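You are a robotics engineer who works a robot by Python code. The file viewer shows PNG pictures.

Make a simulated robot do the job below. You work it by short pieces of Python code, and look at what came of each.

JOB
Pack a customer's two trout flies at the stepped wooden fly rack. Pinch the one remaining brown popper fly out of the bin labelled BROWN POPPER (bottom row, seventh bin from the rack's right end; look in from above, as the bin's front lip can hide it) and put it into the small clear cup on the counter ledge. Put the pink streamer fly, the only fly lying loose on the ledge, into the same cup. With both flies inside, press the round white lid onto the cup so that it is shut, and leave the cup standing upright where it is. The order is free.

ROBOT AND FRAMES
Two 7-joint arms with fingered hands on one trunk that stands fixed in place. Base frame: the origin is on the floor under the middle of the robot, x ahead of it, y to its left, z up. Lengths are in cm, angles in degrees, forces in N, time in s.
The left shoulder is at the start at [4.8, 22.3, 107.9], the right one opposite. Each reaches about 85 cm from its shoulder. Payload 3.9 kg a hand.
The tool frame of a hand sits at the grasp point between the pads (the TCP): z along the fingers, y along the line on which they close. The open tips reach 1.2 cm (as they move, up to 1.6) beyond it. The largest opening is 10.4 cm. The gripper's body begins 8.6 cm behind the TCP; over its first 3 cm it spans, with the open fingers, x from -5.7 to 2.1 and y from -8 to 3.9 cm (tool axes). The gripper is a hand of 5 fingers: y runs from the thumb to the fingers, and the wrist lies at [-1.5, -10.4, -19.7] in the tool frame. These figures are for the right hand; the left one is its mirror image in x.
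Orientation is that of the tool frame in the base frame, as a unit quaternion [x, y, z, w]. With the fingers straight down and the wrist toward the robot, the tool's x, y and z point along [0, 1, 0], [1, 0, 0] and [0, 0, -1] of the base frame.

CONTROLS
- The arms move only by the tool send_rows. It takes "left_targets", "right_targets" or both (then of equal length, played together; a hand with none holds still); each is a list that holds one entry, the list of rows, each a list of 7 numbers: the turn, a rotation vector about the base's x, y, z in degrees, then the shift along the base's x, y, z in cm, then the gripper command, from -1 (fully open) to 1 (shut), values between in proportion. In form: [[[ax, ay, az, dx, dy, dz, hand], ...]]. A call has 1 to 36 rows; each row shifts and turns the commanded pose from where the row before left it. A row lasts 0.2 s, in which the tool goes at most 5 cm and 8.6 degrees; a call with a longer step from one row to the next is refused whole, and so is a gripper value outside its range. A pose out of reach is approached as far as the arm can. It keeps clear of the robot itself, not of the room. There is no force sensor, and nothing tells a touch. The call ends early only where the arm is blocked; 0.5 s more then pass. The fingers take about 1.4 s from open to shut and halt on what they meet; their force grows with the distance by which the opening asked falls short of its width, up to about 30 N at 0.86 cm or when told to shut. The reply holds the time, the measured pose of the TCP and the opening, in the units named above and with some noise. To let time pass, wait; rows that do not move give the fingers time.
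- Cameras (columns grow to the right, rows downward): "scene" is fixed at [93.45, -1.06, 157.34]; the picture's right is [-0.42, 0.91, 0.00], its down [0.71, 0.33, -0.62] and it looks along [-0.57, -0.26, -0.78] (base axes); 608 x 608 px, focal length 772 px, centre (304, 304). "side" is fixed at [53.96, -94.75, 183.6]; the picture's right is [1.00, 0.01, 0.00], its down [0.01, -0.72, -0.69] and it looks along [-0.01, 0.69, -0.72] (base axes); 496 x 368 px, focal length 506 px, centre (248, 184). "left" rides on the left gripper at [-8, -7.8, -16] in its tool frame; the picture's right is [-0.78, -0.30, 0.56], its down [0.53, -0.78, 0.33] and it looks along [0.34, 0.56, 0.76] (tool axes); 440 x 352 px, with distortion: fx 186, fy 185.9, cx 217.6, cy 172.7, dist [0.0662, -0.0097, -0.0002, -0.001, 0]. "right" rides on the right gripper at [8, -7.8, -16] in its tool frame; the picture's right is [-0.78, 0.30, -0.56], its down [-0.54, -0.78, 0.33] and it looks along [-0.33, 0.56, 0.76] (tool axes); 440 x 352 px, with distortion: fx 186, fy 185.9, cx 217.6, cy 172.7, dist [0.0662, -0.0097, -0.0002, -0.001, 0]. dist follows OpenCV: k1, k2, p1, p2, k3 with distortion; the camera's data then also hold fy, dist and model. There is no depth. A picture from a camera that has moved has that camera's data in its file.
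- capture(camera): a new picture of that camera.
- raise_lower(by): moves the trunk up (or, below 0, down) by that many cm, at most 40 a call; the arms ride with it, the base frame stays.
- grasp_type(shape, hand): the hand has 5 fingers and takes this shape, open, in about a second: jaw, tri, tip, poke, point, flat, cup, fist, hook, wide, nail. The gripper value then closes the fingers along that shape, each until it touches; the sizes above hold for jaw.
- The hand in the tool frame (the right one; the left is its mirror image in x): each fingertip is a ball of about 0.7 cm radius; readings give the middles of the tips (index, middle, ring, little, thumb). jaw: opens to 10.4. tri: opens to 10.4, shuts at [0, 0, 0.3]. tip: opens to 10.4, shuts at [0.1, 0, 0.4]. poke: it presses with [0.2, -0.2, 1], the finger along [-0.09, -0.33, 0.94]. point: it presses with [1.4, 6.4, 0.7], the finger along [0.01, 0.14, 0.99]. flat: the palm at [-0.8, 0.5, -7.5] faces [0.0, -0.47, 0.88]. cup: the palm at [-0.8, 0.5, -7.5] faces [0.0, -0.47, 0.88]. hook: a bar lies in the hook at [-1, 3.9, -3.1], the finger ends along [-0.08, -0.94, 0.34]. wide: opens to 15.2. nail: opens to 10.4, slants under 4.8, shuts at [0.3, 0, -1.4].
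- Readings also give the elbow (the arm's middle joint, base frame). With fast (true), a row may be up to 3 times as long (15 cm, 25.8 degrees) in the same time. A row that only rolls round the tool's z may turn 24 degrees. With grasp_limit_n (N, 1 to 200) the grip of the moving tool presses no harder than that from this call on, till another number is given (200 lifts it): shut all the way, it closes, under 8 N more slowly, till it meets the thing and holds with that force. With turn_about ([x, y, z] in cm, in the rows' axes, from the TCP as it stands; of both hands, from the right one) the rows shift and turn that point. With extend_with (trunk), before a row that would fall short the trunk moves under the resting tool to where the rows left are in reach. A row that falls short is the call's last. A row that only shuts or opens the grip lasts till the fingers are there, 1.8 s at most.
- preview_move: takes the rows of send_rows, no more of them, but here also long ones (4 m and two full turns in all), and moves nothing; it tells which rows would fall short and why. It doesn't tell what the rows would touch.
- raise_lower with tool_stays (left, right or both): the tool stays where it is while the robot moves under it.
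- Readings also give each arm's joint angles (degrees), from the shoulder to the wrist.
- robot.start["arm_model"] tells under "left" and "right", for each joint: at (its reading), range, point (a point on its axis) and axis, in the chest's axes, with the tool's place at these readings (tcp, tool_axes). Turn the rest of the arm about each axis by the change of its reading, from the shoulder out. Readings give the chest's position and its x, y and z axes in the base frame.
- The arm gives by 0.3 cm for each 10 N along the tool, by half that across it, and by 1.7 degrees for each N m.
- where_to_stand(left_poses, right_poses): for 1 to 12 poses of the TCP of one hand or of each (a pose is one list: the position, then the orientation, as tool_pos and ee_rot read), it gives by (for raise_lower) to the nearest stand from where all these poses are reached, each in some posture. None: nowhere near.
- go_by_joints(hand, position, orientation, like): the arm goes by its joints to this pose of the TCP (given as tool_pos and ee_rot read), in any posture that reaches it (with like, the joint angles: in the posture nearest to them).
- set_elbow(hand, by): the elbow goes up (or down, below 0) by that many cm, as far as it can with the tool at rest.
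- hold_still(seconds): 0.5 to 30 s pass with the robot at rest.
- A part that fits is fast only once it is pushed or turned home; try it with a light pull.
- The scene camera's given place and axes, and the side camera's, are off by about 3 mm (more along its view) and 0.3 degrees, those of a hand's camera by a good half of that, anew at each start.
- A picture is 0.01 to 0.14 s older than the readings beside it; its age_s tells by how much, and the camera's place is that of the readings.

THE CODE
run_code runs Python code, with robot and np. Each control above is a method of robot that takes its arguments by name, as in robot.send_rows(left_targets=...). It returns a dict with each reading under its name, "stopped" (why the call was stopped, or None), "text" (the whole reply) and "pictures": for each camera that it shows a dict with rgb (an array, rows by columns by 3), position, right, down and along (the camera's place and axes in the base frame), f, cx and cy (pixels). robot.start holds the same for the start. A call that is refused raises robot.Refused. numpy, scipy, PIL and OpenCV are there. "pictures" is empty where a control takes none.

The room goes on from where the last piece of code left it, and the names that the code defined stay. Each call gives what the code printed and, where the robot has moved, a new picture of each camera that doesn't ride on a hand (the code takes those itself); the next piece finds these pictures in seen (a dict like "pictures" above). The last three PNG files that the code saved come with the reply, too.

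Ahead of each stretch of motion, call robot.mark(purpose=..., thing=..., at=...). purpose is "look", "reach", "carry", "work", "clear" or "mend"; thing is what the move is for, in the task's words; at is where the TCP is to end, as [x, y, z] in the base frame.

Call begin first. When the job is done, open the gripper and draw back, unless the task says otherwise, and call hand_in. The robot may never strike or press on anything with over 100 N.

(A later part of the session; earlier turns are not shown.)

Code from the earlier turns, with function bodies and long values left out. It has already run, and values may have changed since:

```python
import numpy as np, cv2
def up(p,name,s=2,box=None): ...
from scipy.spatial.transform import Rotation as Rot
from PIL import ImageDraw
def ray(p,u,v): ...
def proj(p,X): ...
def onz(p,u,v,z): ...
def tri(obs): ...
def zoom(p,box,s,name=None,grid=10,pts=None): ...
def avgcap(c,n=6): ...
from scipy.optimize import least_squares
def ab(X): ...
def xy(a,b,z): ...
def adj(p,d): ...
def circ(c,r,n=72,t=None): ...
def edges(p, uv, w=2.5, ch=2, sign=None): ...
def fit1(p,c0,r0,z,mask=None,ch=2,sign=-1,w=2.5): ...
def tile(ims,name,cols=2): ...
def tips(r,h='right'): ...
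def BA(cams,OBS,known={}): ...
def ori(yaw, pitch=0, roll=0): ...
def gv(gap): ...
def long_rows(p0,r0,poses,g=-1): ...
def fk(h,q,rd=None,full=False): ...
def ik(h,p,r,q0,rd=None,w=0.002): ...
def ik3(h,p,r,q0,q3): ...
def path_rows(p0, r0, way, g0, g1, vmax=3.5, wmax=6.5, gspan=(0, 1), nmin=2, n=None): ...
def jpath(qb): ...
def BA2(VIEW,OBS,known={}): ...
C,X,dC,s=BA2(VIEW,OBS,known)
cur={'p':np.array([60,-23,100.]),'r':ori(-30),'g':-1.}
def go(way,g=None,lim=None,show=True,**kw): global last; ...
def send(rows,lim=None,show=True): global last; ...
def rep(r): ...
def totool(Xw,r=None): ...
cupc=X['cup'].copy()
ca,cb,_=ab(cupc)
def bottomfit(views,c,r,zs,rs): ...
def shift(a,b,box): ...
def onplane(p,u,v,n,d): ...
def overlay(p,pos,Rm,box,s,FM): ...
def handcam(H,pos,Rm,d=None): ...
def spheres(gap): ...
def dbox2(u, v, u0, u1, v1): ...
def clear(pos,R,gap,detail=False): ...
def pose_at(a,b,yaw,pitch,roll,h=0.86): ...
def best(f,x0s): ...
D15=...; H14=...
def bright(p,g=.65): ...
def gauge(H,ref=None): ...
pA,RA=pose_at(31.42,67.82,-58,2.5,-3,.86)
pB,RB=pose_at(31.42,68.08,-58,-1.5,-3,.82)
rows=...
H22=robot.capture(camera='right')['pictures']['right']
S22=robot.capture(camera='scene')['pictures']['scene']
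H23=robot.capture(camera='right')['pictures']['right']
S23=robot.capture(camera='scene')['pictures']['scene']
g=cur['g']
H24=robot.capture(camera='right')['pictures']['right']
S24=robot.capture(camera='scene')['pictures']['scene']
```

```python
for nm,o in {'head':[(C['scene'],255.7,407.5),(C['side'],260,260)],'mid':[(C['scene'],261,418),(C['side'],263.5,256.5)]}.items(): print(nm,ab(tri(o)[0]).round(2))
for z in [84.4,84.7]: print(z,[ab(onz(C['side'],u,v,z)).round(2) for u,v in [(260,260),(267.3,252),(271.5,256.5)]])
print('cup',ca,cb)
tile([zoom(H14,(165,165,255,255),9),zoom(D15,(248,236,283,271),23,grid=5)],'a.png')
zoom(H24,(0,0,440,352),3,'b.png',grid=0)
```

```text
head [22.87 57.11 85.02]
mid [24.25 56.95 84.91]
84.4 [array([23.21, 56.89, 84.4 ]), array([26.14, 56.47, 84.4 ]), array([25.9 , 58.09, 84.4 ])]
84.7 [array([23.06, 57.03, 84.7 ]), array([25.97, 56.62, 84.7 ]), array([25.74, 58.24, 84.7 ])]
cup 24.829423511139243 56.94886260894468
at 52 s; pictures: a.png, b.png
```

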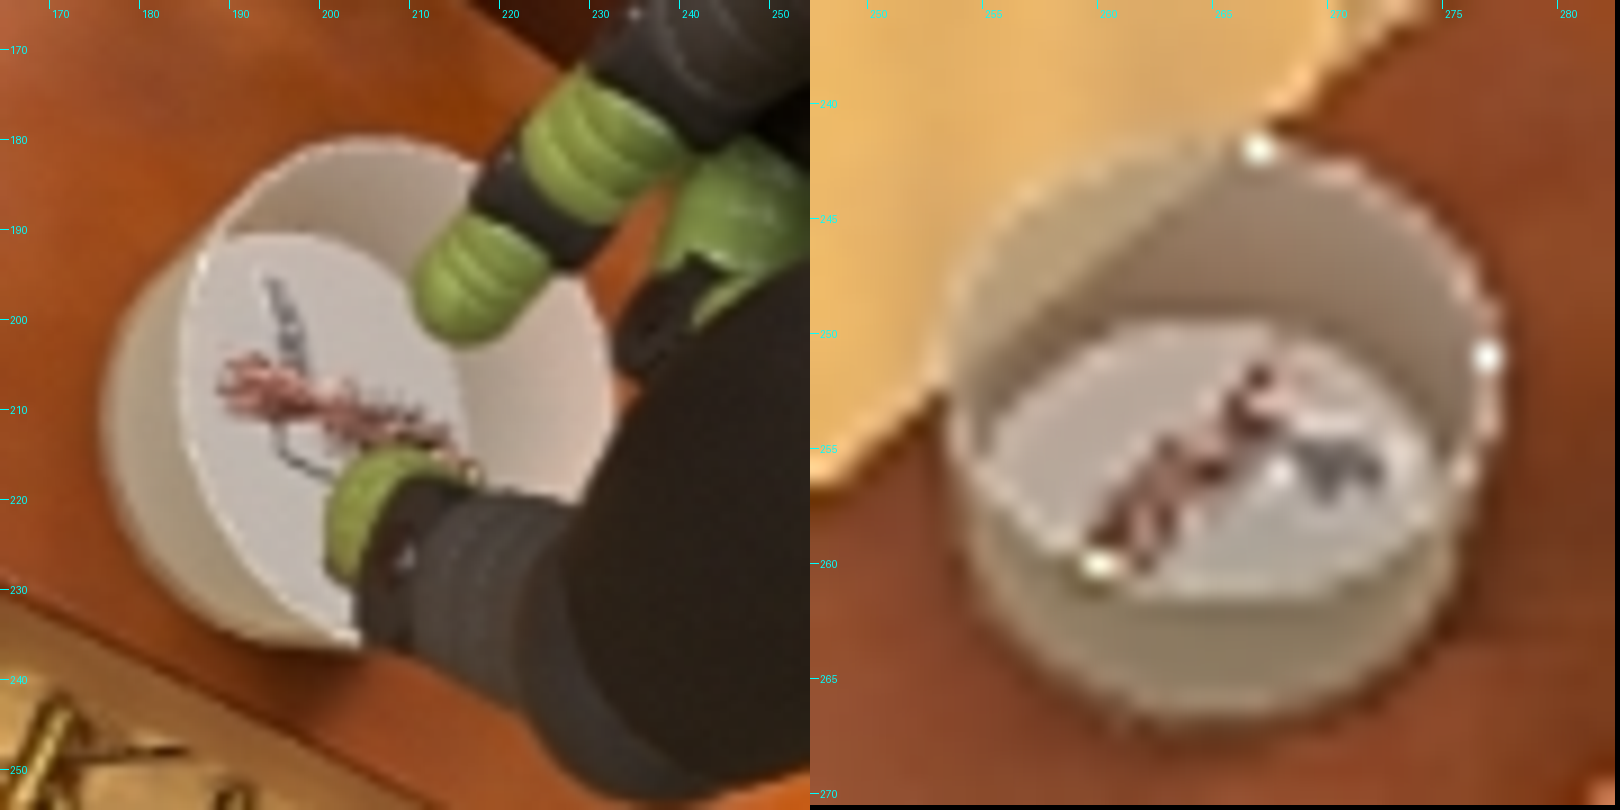

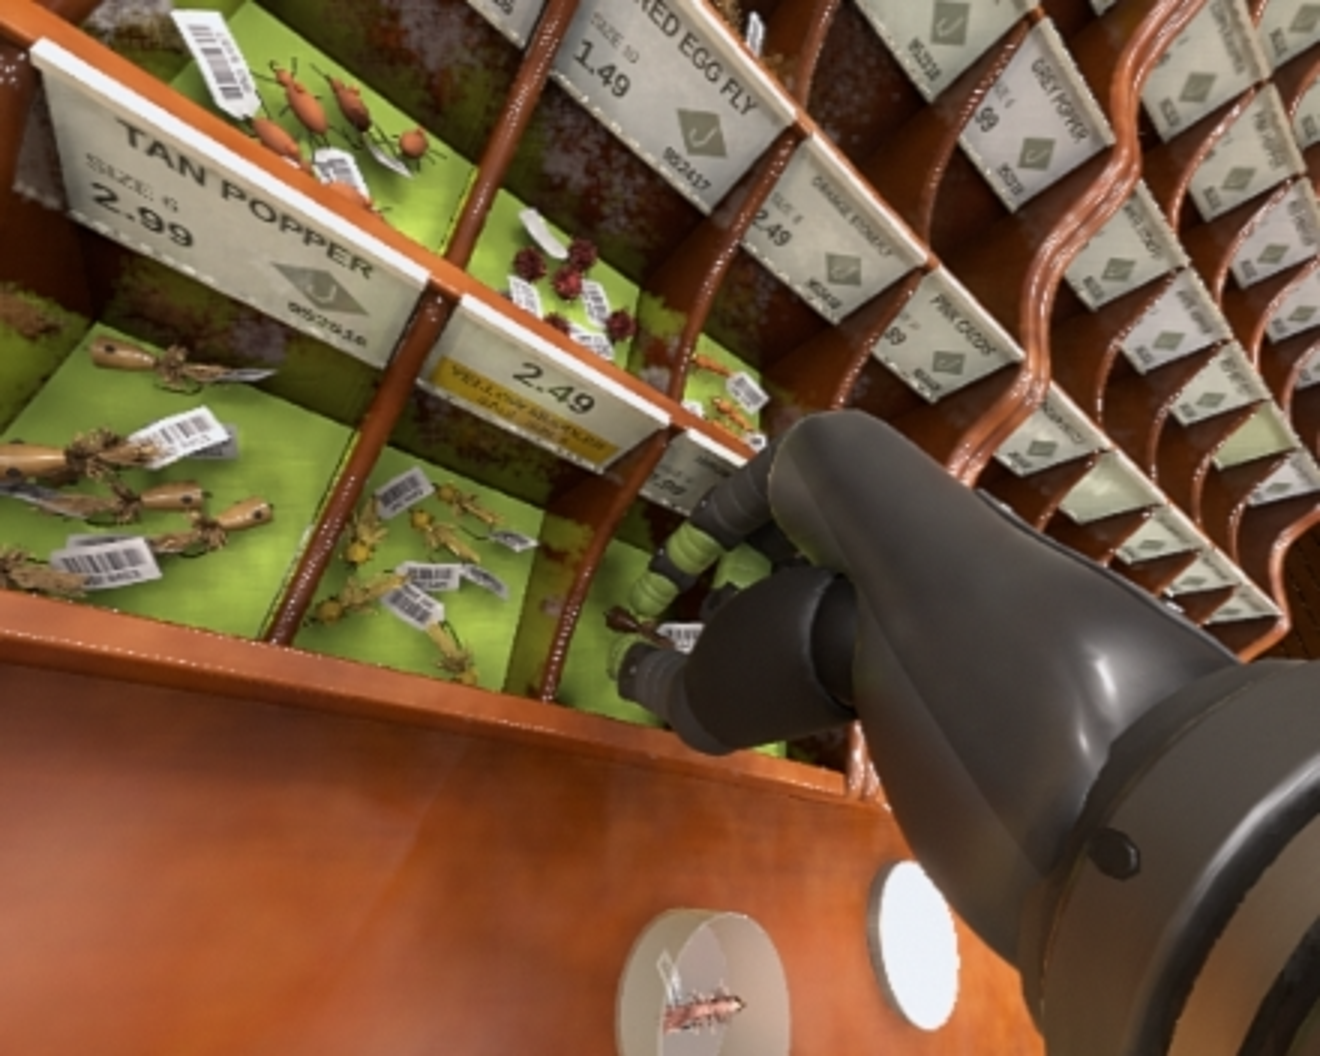

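```python
Rr=ori(-49,-10,0); rel=xy(25.3,57.65,86.95)-Rr.apply([0,0,.33])
robot.mark(purpose='carry',thing='brown popper fly',at=[float(v) for v in rel])
way=[(xy(31.2,67.0,90.9),ori(-57,-2,-2)),(xy(29.5,63.5,91.1),ori(-54,-5,-1)),(rel+xy(.7,.9,2.0),ori(-50,-9,0)),(rel,Rr)]
rows=path_rows(cur['p'],cur['r'],way,cur['g'],cur['g'],vmax=1.9)
pp_=cur['p'].copy();rr=cur['r']
for r_ in rows:
    pp_=pp_+r_[3:6]; rr=Rot.from_rotvec(np.radians(r_[:3]))*rr; print(ab(pp_).round(1),round(clear(pp_,rr,1.0),2),end=' | ')
def rimclear(pos,R,gap):
    sp,nm=spheres(gap); W=pos+R.apply(sp[:,:3]); rad=np.hypot(*(W[:,:2]-cupc[:2]).T); return (np.hypot(rad-2.83,np.maximum(W[:,2]-86.44,0))-sp[:,3]).min().round(2)
print('rim',rimclear(rel,Rr,1.0),rimclear(rel,Rr,1.55))
pv=robot.preview_move(right_targets=[rows]); print(pv['text'][:100])
if 'every row' in pv['text'] and rimclear(rel,Rr,1.55)>0.05:
    send(rows)
    H25=robot.capture(camera='right')['pictures']['right']; S25=robot.capture(camera='scene')['pictures']['scene']
    tile([zoom(S25,(215,365,315,465),8),zoom(H25,(160,160,260,260),8)],'a.png')
```

```text
[31.4 67.7 89.6] 0.8 | [31.1 66.8 90.9] 1.82 | [30.4 65.2 91.1] 1.81 | [29.6 63.7 91.1] 1.98 | [28.7 62.2 91. ] 1.93 | [27.7 60.8 90.6] 2.2 | [26.7 59.4 90. ] 2.92 | [25.8 58.3 89. ] 3.62 | [25.4 57.8 87.8] 3.71 | [25.3 57.6 87.3] 3.76 | rim 0.31 0.15
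every row is in reach
right fingertips at the last pose, as now bent (base frame): [[59.5, -23.6, 87
t 54.1 stopped None pos [58.61, -22.89, 87.24] cmd [ 58.62 -22.83  87.27] rot err [ 0.   0.4 -0.2] gap 1.18
  tips tool [[0.02, 1.08, 0.4], [-0.75, -0.35, -5.15], [-2.6, -0.59, -5.88], [-3.59, -0.82, -6.44], [-0.04, -1.22, 0.21]]
  tips ab [[25.19, 58.76, 87.03], [25.3, 56.46, 86.83]] q [100.0, 34.2, -99.2, 96.9, 48.0, -99.9, 110.7]
at 54 s; pictures: scene, side, a.png
```

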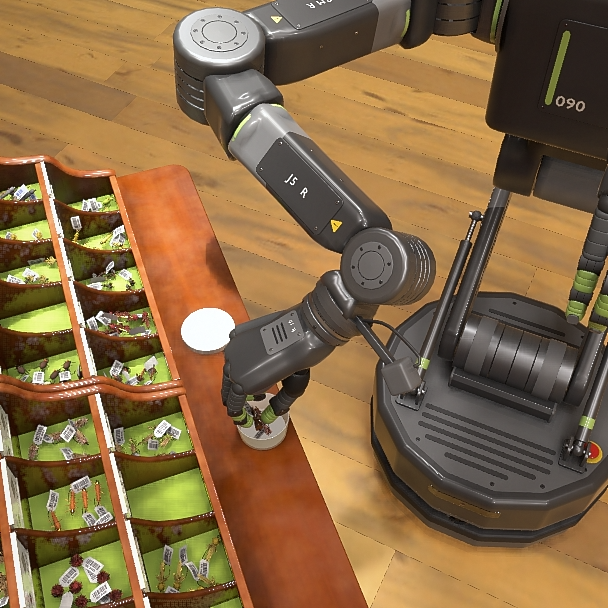

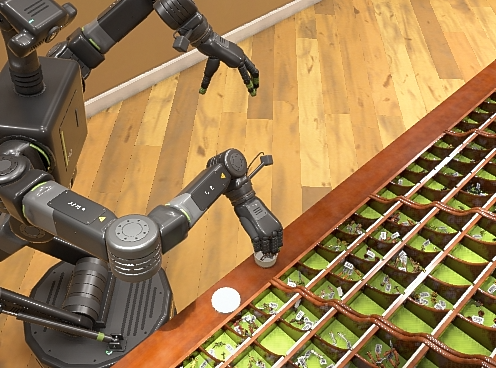

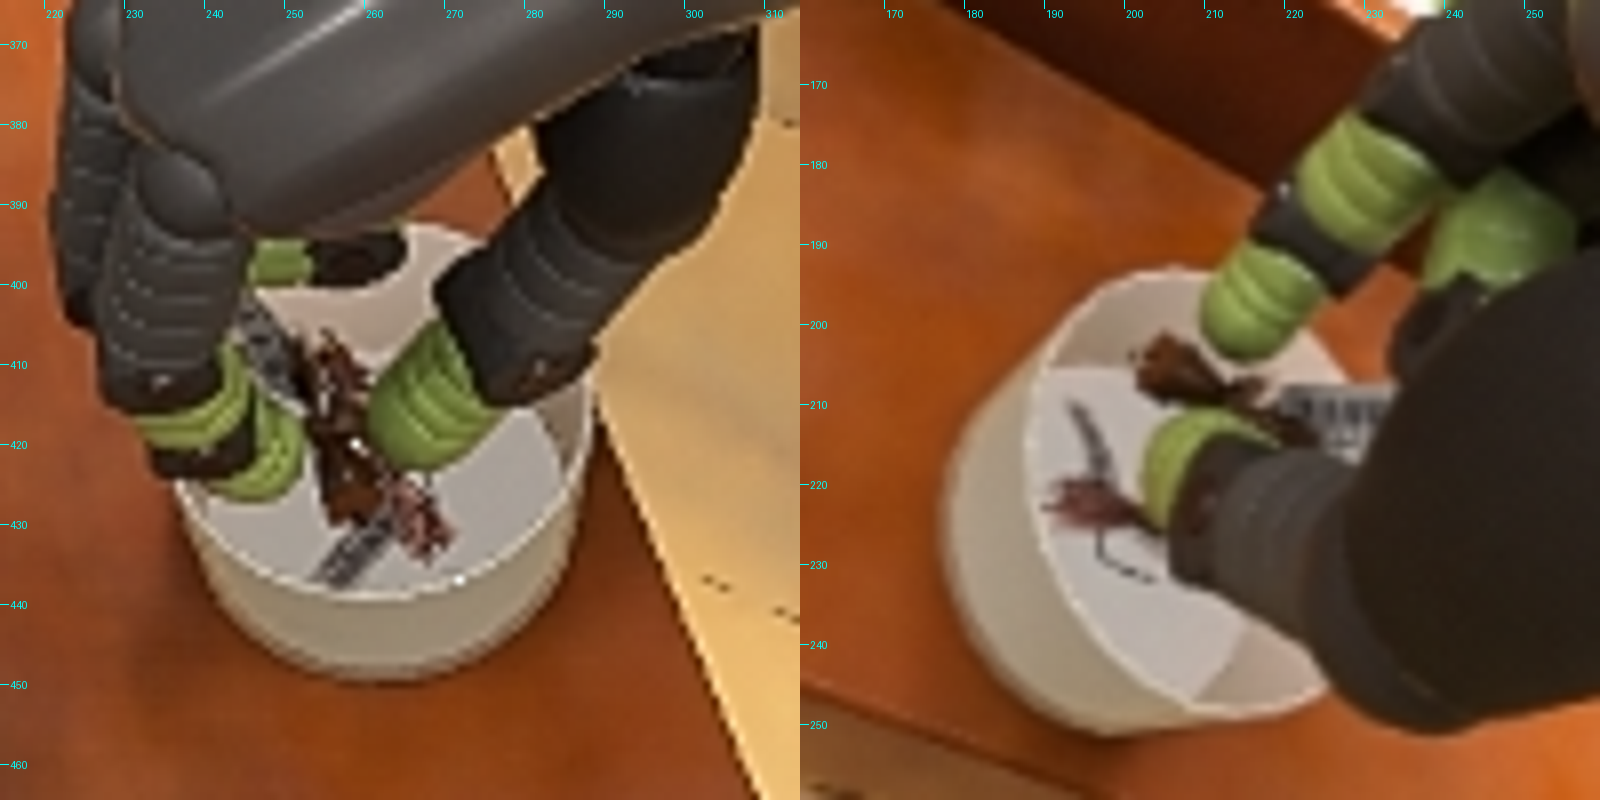

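```python
lidc=X['lid'].copy(); Rl=ori(28)
abv=np.array([lidc[0],lidc[1],90.0])
way=[(cur['p']+[0,0,2.2],ori(-46,-8)),(xy(18,57.8,91.5),ori(-10,-3)),(abv,Rl)]
rows=path_rows(cur['p'],cur['r'],way,gv(1.55),gv(5),vmax=2.5,wmax=7.5,gspan=(.3,1))
ext=long_rows(abv,Rl,[((lidc[0],lidc[1],84.8),Rl),((lidc[0],lidc[1],90),Rl),((cupc[0],cupc[1],90),Rl),((cupc[0],cupc[1],86.5),Rl)])
pv=robot.preview_move(right_targets=[rows+ext]); print(len(rows),pv['text'][:200])
if 'every row' in pv['text']:
    robot.mark(purpose='clear',thing='brown popper fly',at=[float(v) for v in cur['p']+[0,0,2.2]])
    send([[0,0,0,0,0,0,gv(1.55)]])
    H26=robot.capture(camera='right')['pictures']['right']
    robot.mark(purpose='reach',thing='round white lid',at=[float(lidc[0]),float(lidc[1]),84.85])
    send(rows)
    H27=avgcap('right',3); S27=avgcap('scene',4); D27=avgcap('side',4)
    tile([zoom(H26,(170,175,250,255),8),zoom(S27,(225,385,300,460),9),zoom(D27,(245,232,290,277),14)],'a.png',2); up(H27,'b.png',3)
```

```text
13 every row is in reach
right fingertips at the last pose, as now bent (base frame): [[58.8, -22.1, 86.2], [57.9, -23.5, 91.7], [58.5, -25.2, 92.5], [58.8, -26.2, 93.1], [56.8, -23.2, 86.4]]
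t 54.9 stopped None pos [58.58, -22.89, 87.2] cmd [ 58.62 -22.83  87.27] rot err [ 0.   0.4 -0.2] gap 1.35
  tips tool [[0.13, 1.23, 0.42], [-0.75, -0.35, -5.15], [-2.6, -0.59, -5.88], [-3.59, -0.82, -6.44], [-0.06, -1.31, 0.34]]
  tips ab [[25.27, 58.9, 86.99], [25.26, 56.37, 86.64]] q [99.9, 34.2, -99.2, 97.0, 48.0, -100.0, 110.7]
t 58.5 stopped None pos [48.85, -34.72, 90.04] cmd [ 48.85 -34.52  90.  ] rot err [ 0.2  0.  -0.2] gap 4.85
  tips tool [[-0.04, 3.03, 0.47], [-0.76, -0.29, -4.66], [-2.49, -0.77, -5.55], [-3.65, -0.81, -6.19], [0.04, -3.18, 0.25]]
  tips ab [[12.88, 60.02, 89.57], [6.97, 58.12, 89.79]] q [104.0, 78.6, -95.0, 108.4, 90.4, -54.0, 2.4]
at 59 s; pictures: scene, side, a.png, b.png
```

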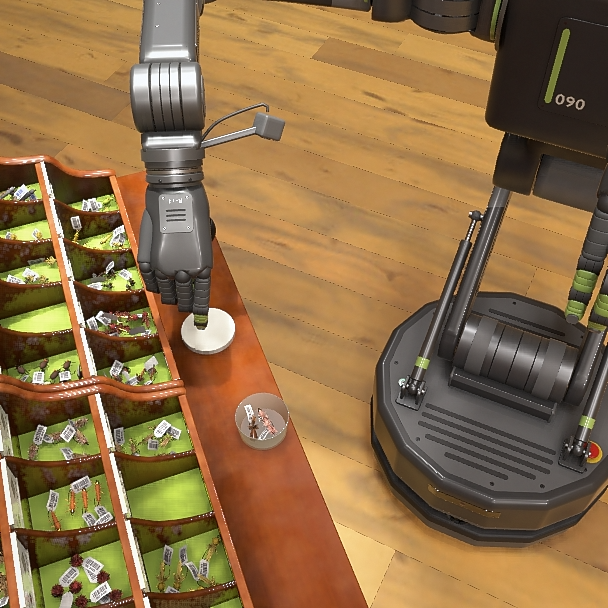

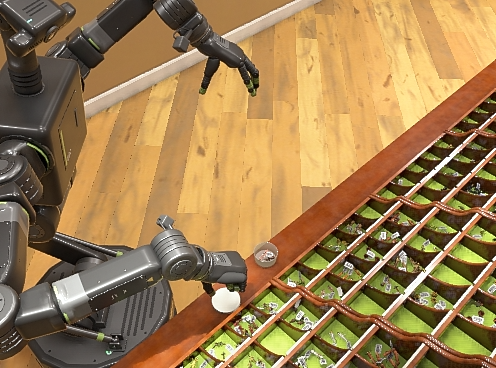

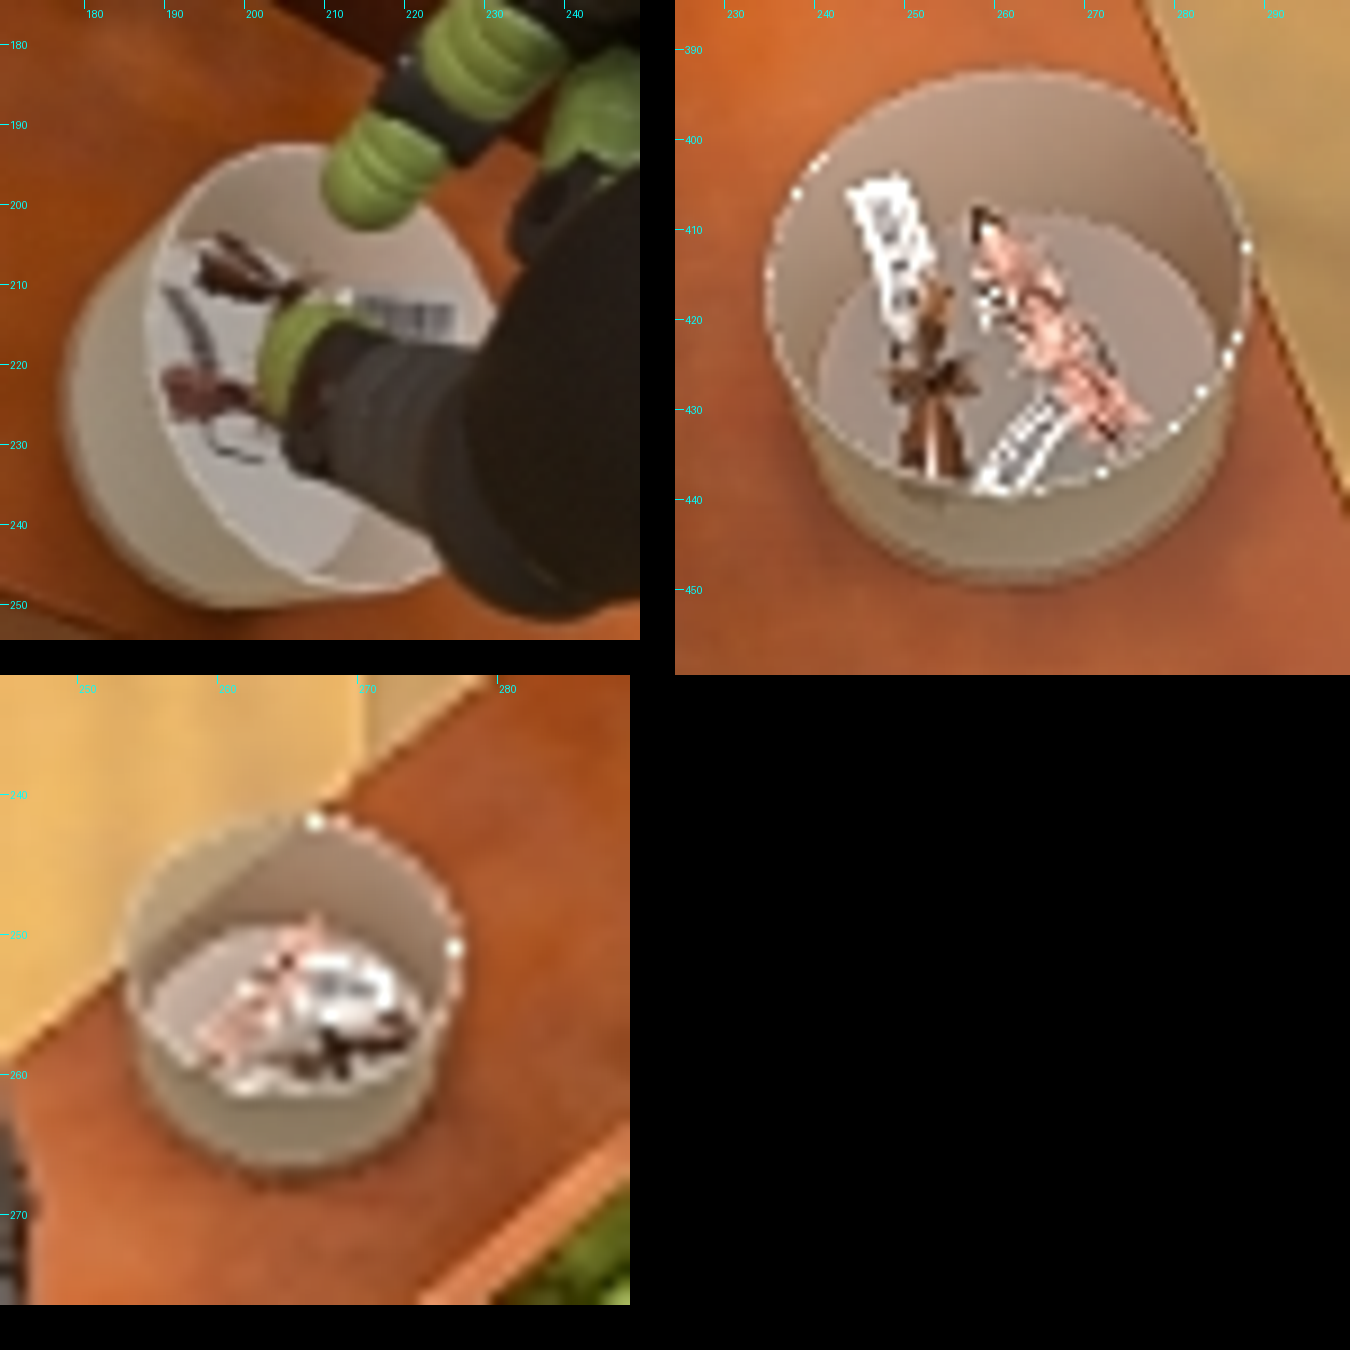

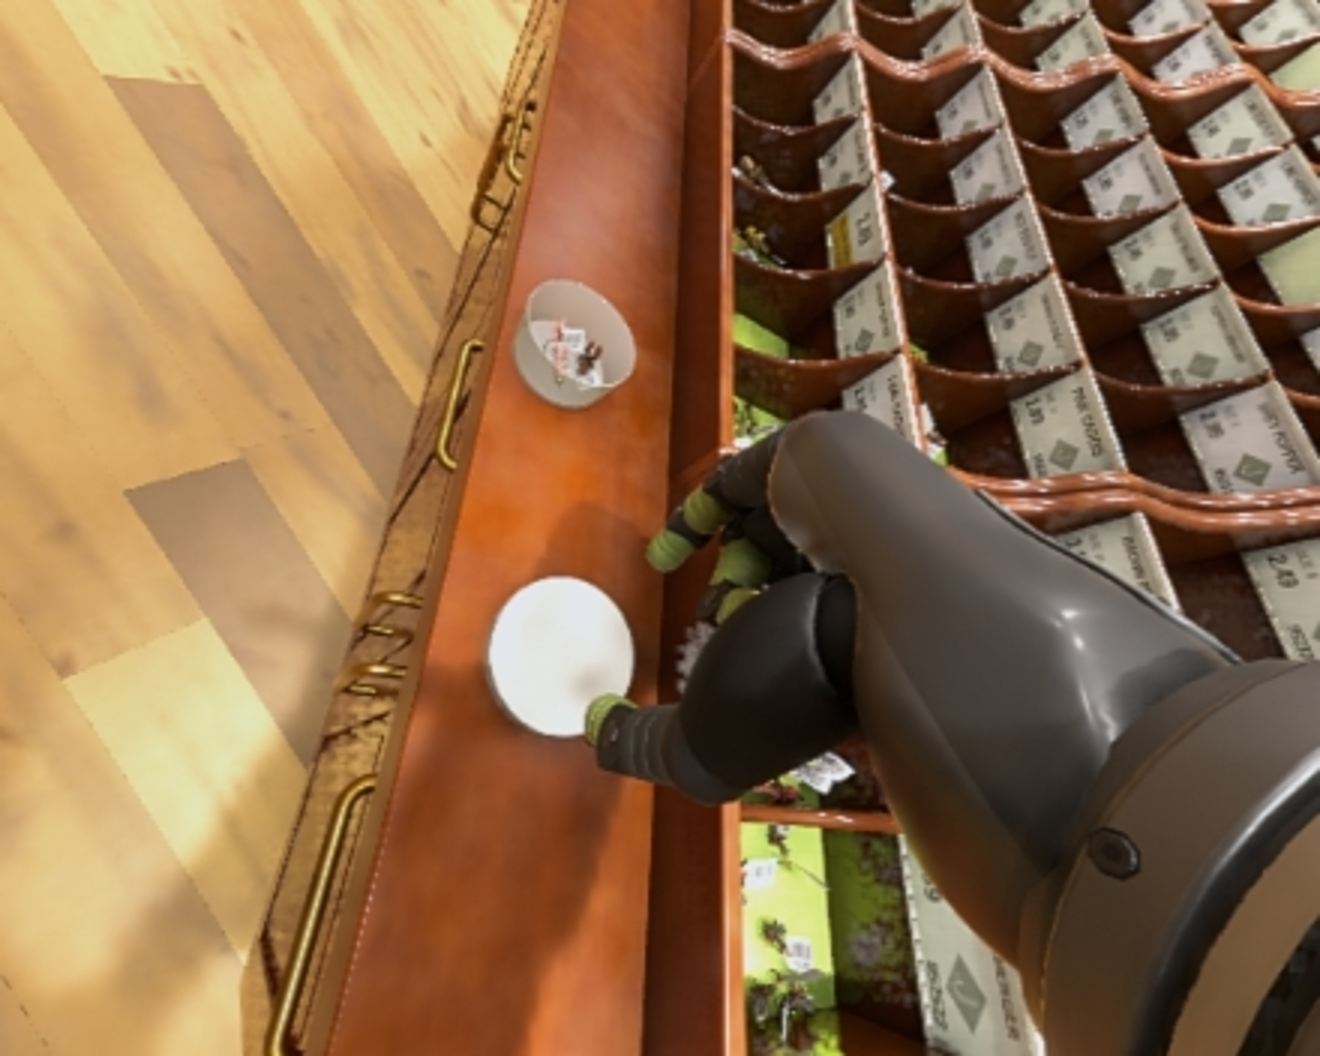

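```python
H27c=adj(H27,dC['right'])
print('tag end',tri([(C['scene'],247,405),(C['side'],261.5,261)]),ab(tri([(C['scene'],247,405),(C['side'],261.5,261)])[0]))
for nm,z,r0_ in [('cup',86.44,2.87),('lid',84.39,3.2)]:
    c,r_,E,e=fit1(H27c,X[nm],r0_,z,w=2); print(nm,c.round(2),round(r_,3),round(e,3))
c,r_,E,e=fit1(adj(S27,dC['scene']),X['cup'],2.87,86.44,w=1.5); print('cup scene',c.round(2),round(r_,3))
c,r_,E,e=fit1(C['scene'],X['cup'],2.87,86.44,w=1.5); print('cup scene at start',c.round(2),round(r_,3))
last=robot.grasp_type(shape='tri',hand='right'); cur['g']=-1.; rep(last)
go([((lidc[0],lidc[1],86.3),Rl)],g=gv(7.7),vmax=1.4,gspan=(0,.7))
H28=avgcap('right',3); S28=avgcap('scene',3); D28=avgcap('side',3)
tile([zoom(H28,(150,150,280,280),6),zoom(S28,(160,280,260,380),8)],'a.png',2); zoom(D28,(195,260,260,325),12,'b.png')
```

```text
tag end (array([ 56.94, -24.98,  85.66]), [0.01, 0.01]) [22.59913273 57.92618751 85.66      ]
cup [ 57.53 -22.81  86.44] 2.896 0.016
lid [ 48.63 -34.53  84.39] 3.185 0.011
cup scene [ 57.82 -22.71  86.44] 2.893
cup scene at start [ 57.81 -22.71  86.44] 2.892
t 59.4 stopped None pos [49.01, -34.58, 89.96] cmd [ 48.85 -34.52  90.  ] rot err [ 0.2  0.  -0.2] gap 9.52
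  tips tool [[0.78, 5.81, 0.29], [-0.9, 5.43, 0.4], [-2.49, -0.77, -5.55], [-3.65, -0.81, -6.19], [0.04, -5.88, 0.18]]
  tips ab [[15.99, 60.08, 89.68], [4.6, 57.33, 89.78]] q [104.0, 78.5, -95.0, 108.4, 90.4, -54.1, 2.6]
t 61.2 stopped None pos [48.85, -34.53, 86.34] cmd [ 48.85 -34.52  86.3 ] rot err [ 0.2  0.  -0.2] gap 7.66
  tips tool [[0.91, 4.57, 0.43], [-0.9, 4.49, 0.42], [-2.49, -0.77, -5.55], [-3.6, -0.84, -6.17], [-0.02, -4.69, 0.36]]
  tips ab [[14.76, 59.44, 85.92], [5.64, 57.59, 85.98]] q [99.5, 78.4, -96.7, 108.5, 87.3, -48.6, 3.1]
at 61 s; pictures: scene, side, a.png, b.png
```

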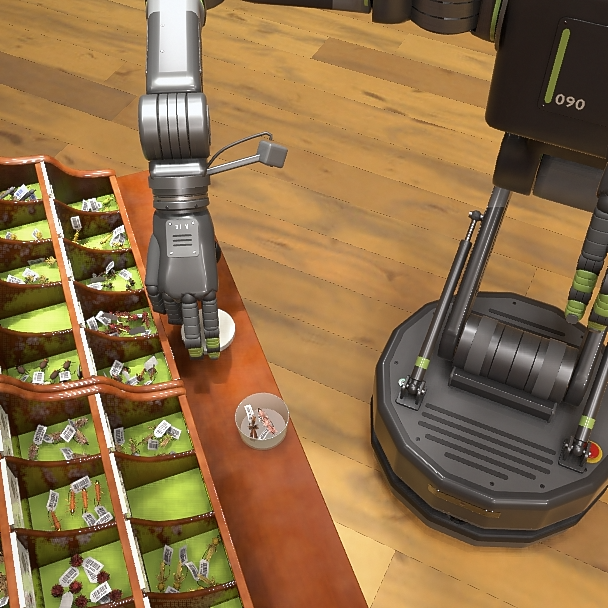

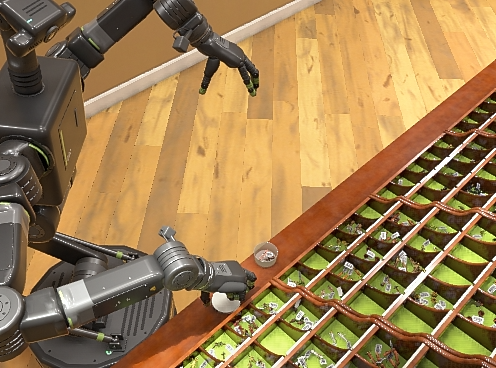

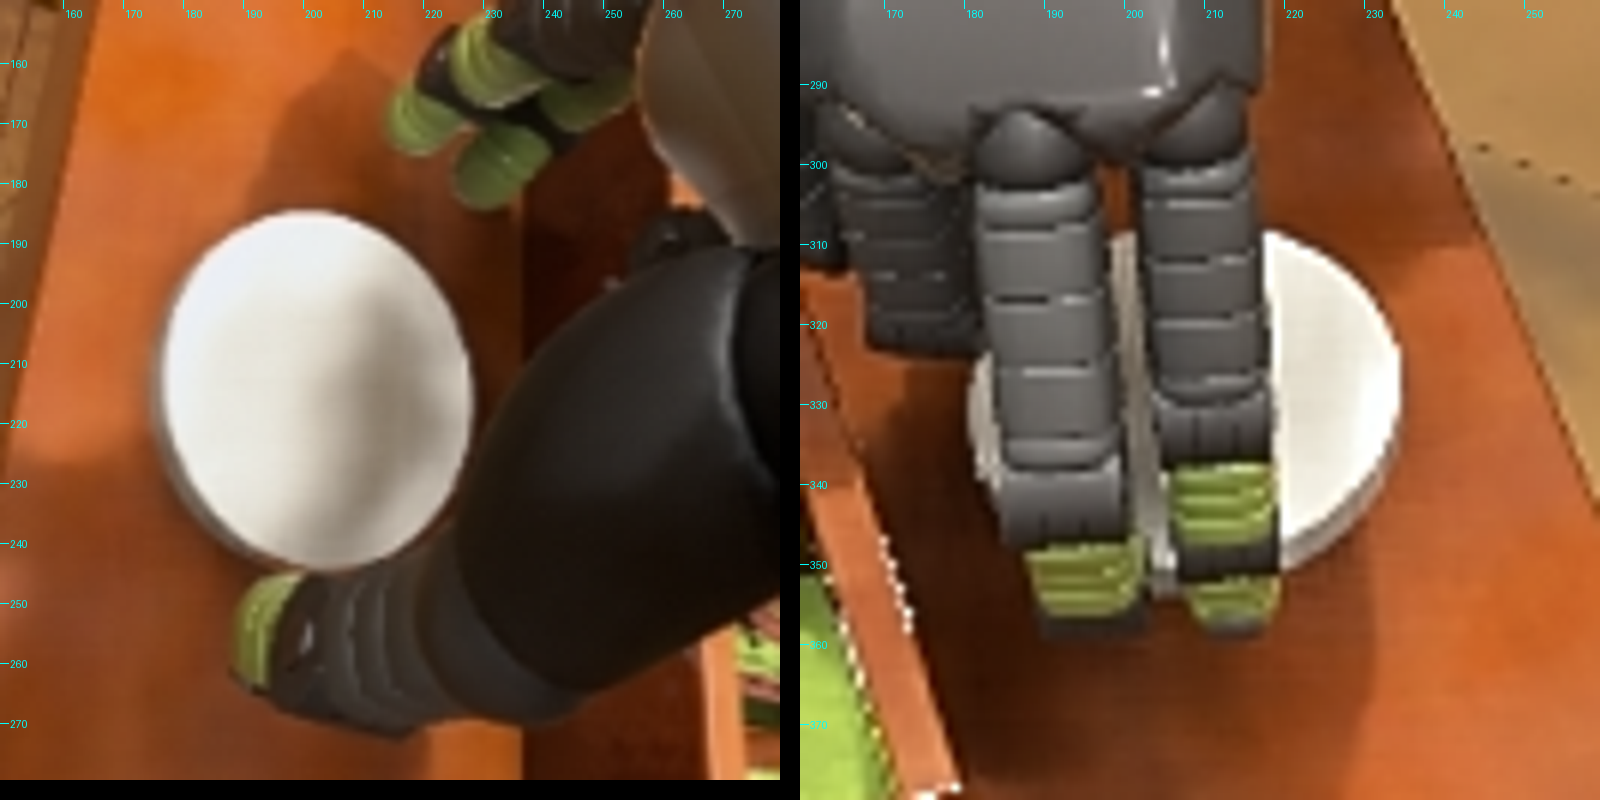

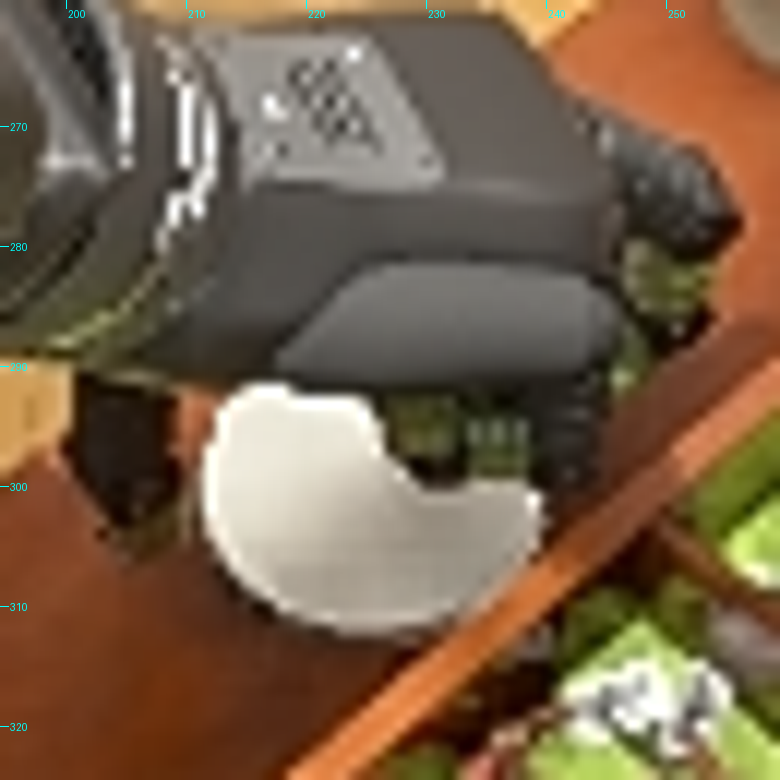

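```python
hc=handcam(H28,cur['p'],cur['r'].as_matrix())
c,r_,E,e=fit1(hc,lidc,3.2,84.39,w=3); print('lid by hand cam',c.round(2),round(r_,3),round(e,3))
c0=(c[:2]+lidc[:2])/2
go([((c0[0],c0[1],84.85),Rl)],n=3)
send([[0,0,0,0,0,0,gv(5.8)]],lim=4)
H29=robot.capture(camera='right')['pictures']['right']
robot.mark(purpose='carry',thing='round white lid',at=[float(cupc[0]),float(cupc[1]),87.0])
g=cur['g']; send([[0,0,0,0,0,dz,g] for dz in (.4,.7,.9)])
H30=avgcap('right',3); S30=avgcap('scene',3); D30=avgcap('side',3)
tile([zoom(H29,(165,155,265,265),7),zoom(H30,(165,155,265,265),7)],'a.png',2); tile([zoom(S30,(160,280,260,380),7),zoom(D30,(195,260,260,325),11)],'b.png')
```

```text
lid by hand cam [ 48.7  -34.63  84.39] 3.198 0.013
t 62.3 stopped None pos [48.82, -34.54, 84.9] cmd [ 48.78 -34.58  84.85] rot err [ 0.2  0.  -0.2] gap 7.72
  tips tool [[0.86, 4.49, 0.41], [-0.87, 4.54, 0.4], [-2.51, -0.7, -5.47], [-3.6, -0.84, -6.17], [-0.02, -4.69, 0.36]]
  tips ab [[14.64, 59.45, 84.5], [5.61, 57.58, 84.54]] q [97.8, 78.5, -97.3, 108.3, 86.3, -46.5, 2.9]
t 63.8 stopped None pos [48.85, -34.75, 85.04] cmd [ 48.78 -34.58  84.85] rot err [ 0.2  0.  -0.2] gap 5.75
  tips tool [[0.87, 3.54, 0.39], [-0.9, 3.56, 0.42], [-2.53, -0.65, -5.97], [-3.58, -0.74, -6.62], [-0.01, -3.72, 0.26]]
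  tips ab [[13.61, 59.33, 84.65], [6.41, 58.03, 84.78]] q [97.8, 78.5, -97.3, 108.3, 86.4, -46.6, 2.9]
t 64.9 stopped None pos [48.86, -34.55, 87.0] cmd [ 48.78 -34.58  86.85] rot err [ 0.2  0.  -0.2] gap 5.8
  tips tool [[0.87, 3.54, 0.39], [-0.9, 3.56, 0.42], [-2.47, -0.71, -5.59], [-3.68, -0.8, -6.17], [-0.01, -3.72, 0.26]]
  tips ab [[13.76, 59.19, 86.61], [6.56, 57.89, 86.74]] q [99.4, 78.6, -95.5, 108.6, 87.7, -49.6, 2.9]
at 65 s; pictures: scene, side, a.png, b.png
```

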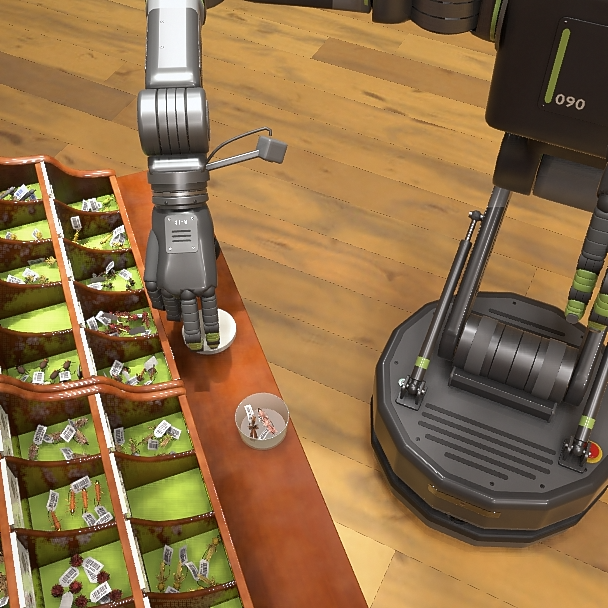

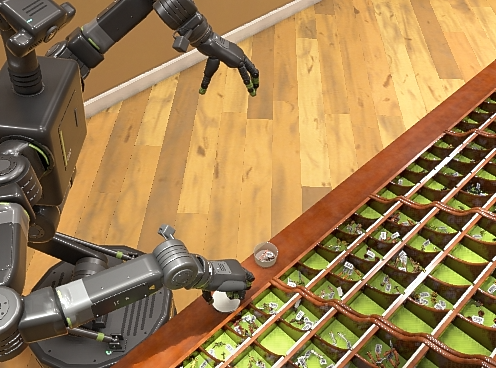

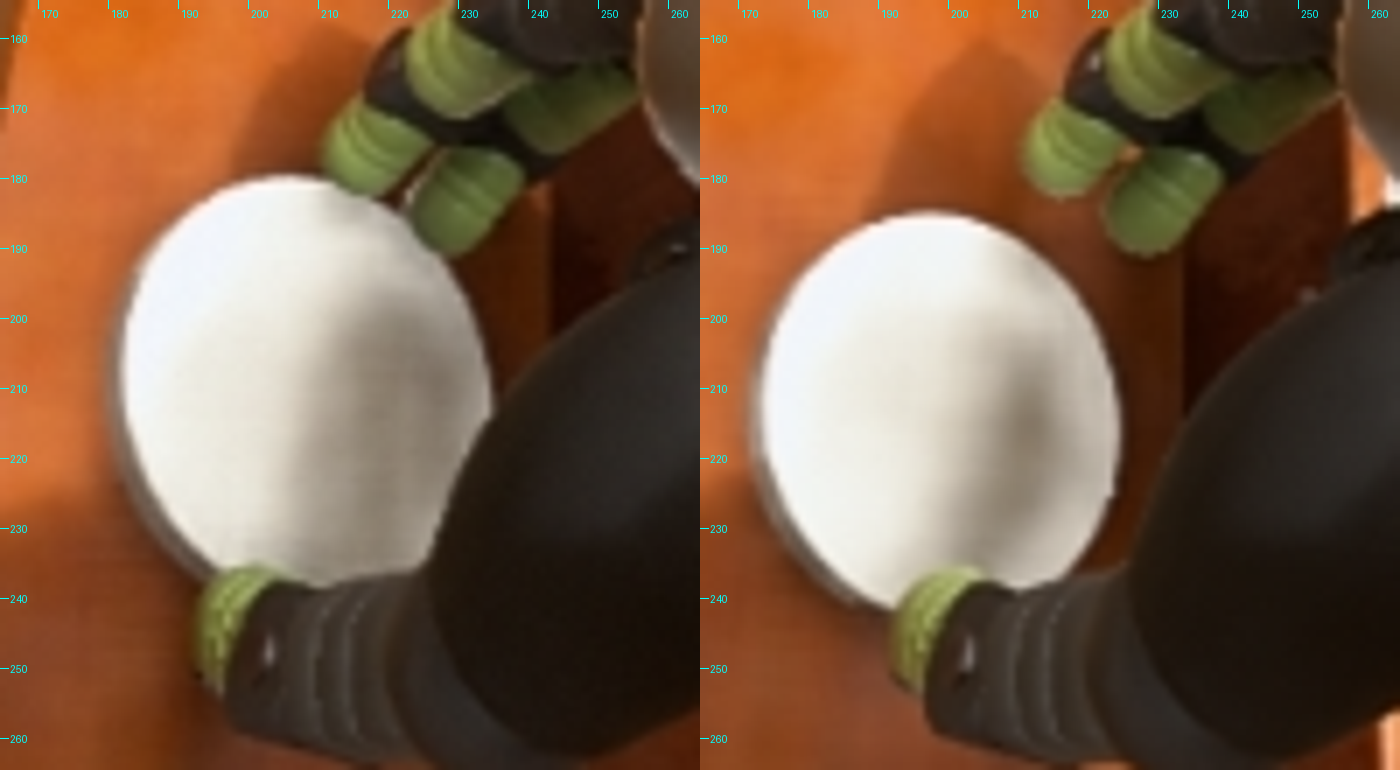

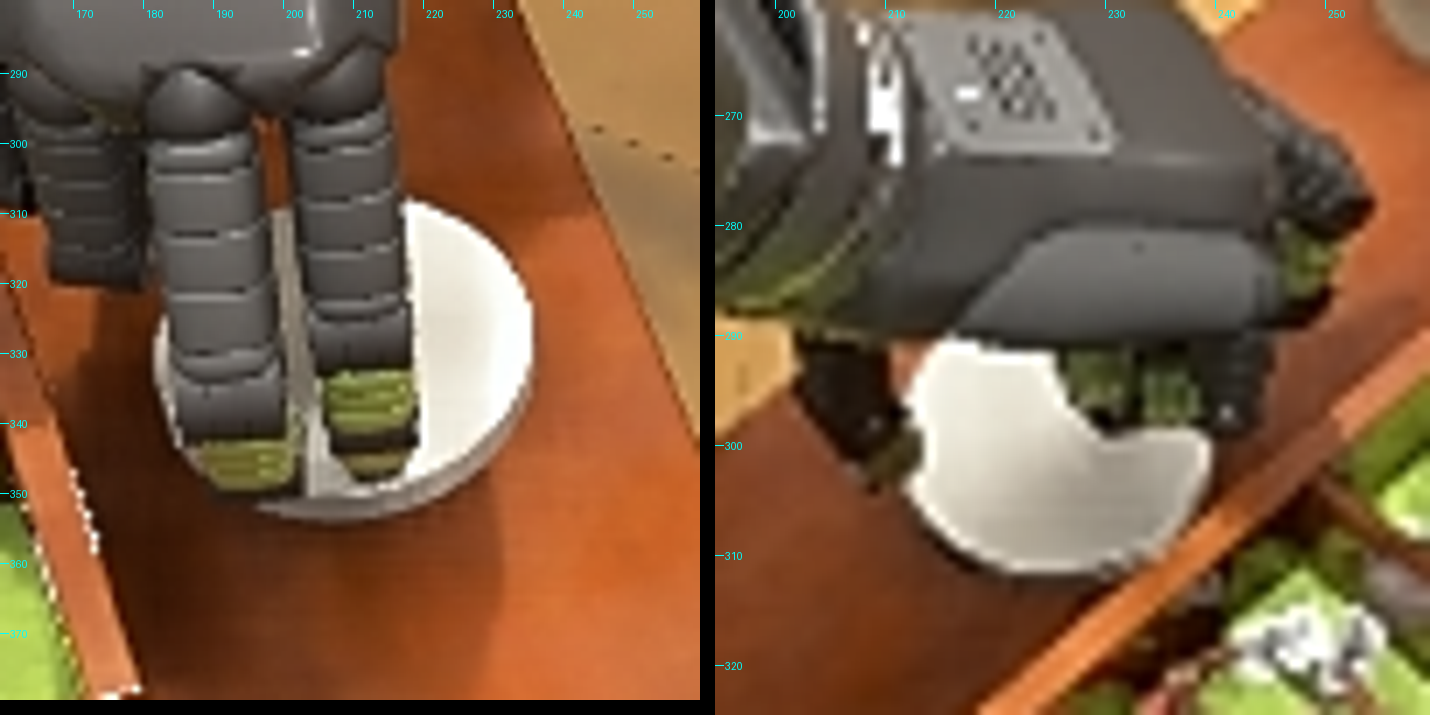

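```python
TC=handcam(H29,np.zeros(3),np.eye(3))   # the hand camera in the tool frame
def lidfit(p,c0,r=3.19,n0=None,free_tilt=False,w=3,keep=None,up=-1):
    x=np.array([*c0,0,0.]); t=np.linspace(0,2*np.pi,120,endpoint=False)
    def pts(x,t=t): return x[:3]+Rot.from_rotvec([x[3],x[4],0]).apply(np.c_[r*np.cos(t),r*np.sin(t),0*t])
    for it in range(4):
        E,st_=edges(p,proj(p,pts(x)),w=w if it==0 else 1.2,ch=2,sign=-1); ok=st_>.45*np.median(st_)
        if keep is not None: ok&=keep(E)
        Rs=[ray(p,u,v) for u,v in E[ok]]; o=Rs[0][0]; Dd=np.array([d for _,d in Rs])
        def f(q):
            q=np.r_[q,0,0] if not free_tilt else q
            n=Rot.from_rotvec([q[3],q[4],0]).apply([0,0,1.]); Pw=o+Dd*(((q[:3]-o)@n)/(Dd@n))[:,None]
            return np.linalg.norm(Pw-q[:3],axis=1)-r
        s=least_squares(f,x if free_tilt else x[:3],loss='cauchy',f_scale=.03); x=s.x if free_tilt else np.r_[s.x,0,0]
    return x,E[ok],np.median(abs(s.fun))
def tcam(H): q=dict(TC); q['rgb']=H['rgb']; return q
for nm,H,z0 in [('27',H27,5.6),('28',H28,1.9),('29',H29,.6),('30',H30,2.6)]:
    x,E,e=lidfit(tcam(H),(0,0,z0)); x2,_,e2=lidfit(tcam(H),x[:3],free_tilt=True); print(nm,x[:3].round(2),round(e,3),x2[:3].round(2),np.degrees(x2[3:]).round(1),round(e2,3))
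x,E,e=lidfit(tcam(H29),(0,0,.6))
FT={'i':((.87,3.54,.39),.72),'m':((-.9,3.56,.42),.72),'t':((0,-3.72,.26),.82)}
im=overlay(tcam(H29),np.zeros(3),np.eye(3),(170,160,250,260),11,FT); d=ImageDraw.Draw(im)
for u,v in E: d.ellipse([(u-169.5)*11-1.5,(v-159.5)*11-1.5,(u-169.5)*11+1.5,(v-159.5)*11+1.5],fill=(0,0,255))
im.save('a.png')
c,r_,E,e=fit1(adj(S30,dC['scene']),lidc,3.2,84.39); print('lid now by scene',c.round(2),round(r_,2))
c,r_,E,e=fit1(C['scene'],lidc,3.2,84.39); print('lid at start by scene',c.round(2),round(r_,2))
```

```text
27 [ 0.18 -0.18  5.5 ] 0.013 [ 0.19 -0.18  5.5 ] [ 0.5 -0.8] 0.01
28 [-0.   -0.21  1.87] 0.013 [-0.   -0.19  1.89] [ 0.6 -0.9] 0.01
29 [ 0.09 -0.01  0.61] 0.017 [-0.18  0.47  1.47] [-1.8 -5. ] 0.032
30 [ 0.16 -0.16  2.44] 0.014 [ 0.15 -0.12  2.5 ] [ 0.7 -1.3] 0.01
lid now by scene [ 48.82 -34.4   84.39] 3.21
lid at start by scene [ 48.86 -34.51  84.39] 3.21
at 65 s; pictures: a.png
```

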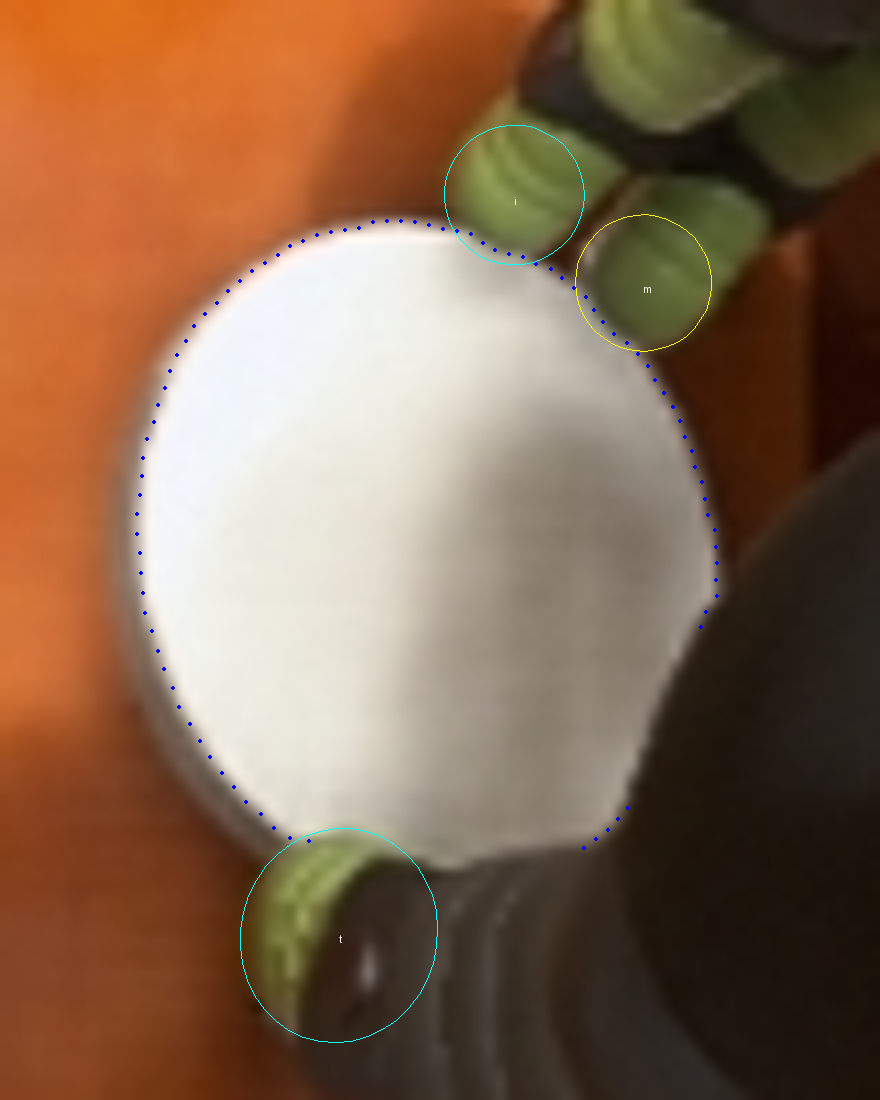

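```python
pl=cur['p']+Rl.apply([.14,-.16,0]); pl[2]=84.7
robot.mark(purpose='mend',thing='round white lid',at=[float(v) for v in pl])
rows=path_rows(cur['p'],cur['r'],[(pl+[0,0,1.4],Rl)],cur['g'],gv(6.9),n=2)+[[0,0,0,0,0,dz,gv(6.9)] for dz in (-.6,-.5,-.3)]
send(rows,lim=2)
H31=robot.capture(camera='right')['pictures']['right']; print(lidfit(tcam(H31),(0,0,.4))[0][:3].round(2))
send([[0,0,0,0,0,0,gv(5.97)]],lim=2)
H32=robot.capture(camera='right')['pictures']['right']; print(lidfit(tcam(H32),(0,0,.4))[0][:3].round(2))
tile([zoom(H31,(165,155,265,265),7),zoom(H32,(165,155,265,265),7)],'a.png',2)
```

```text
t 66.5 stopped None pos [48.55, -34.54, 84.78] cmd [ 48.57 -34.53  84.7 ] rot err [ 0.2  0.  -0.2] gap 6.92
  tips tool [[0.93, 4.1, 0.44], [-0.94, 4.14, 0.41], [-2.47, -0.71, -5.59], [-3.68, -0.8, -6.17], [0.06, -4.15, 0.29]]
  tips ab [[14.1, 59.07, 84.35], [5.96, 57.47, 84.49]] q [96.9, 78.7, -96.5, 108.7, 85.9, -46.6, 3.3]
[0.03 0.12 0.38]
t 67.6 stopped None pos [48.57, -34.53, 84.82] cmd [ 48.57 -34.53  84.7 ] rot err [ 0.2  0.  -0.2] gap 6.08
  tips tool [[0.93, 3.83, 0.46], [-0.95, 3.66, 0.37], [-2.49, -0.66, -5.67], [-3.62, -0.81, -6.39], [0.06, -3.82, 0.3]]
  tips ab [[13.86, 59.0, 84.37], [6.3, 57.58, 84.52]] q [96.9, 78.7, -96.5, 108.7, 85.9, -46.6, 3.3]
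[0.06 0.03 0.5 ]
at 68 s; pictures: scene, side, a.png
```

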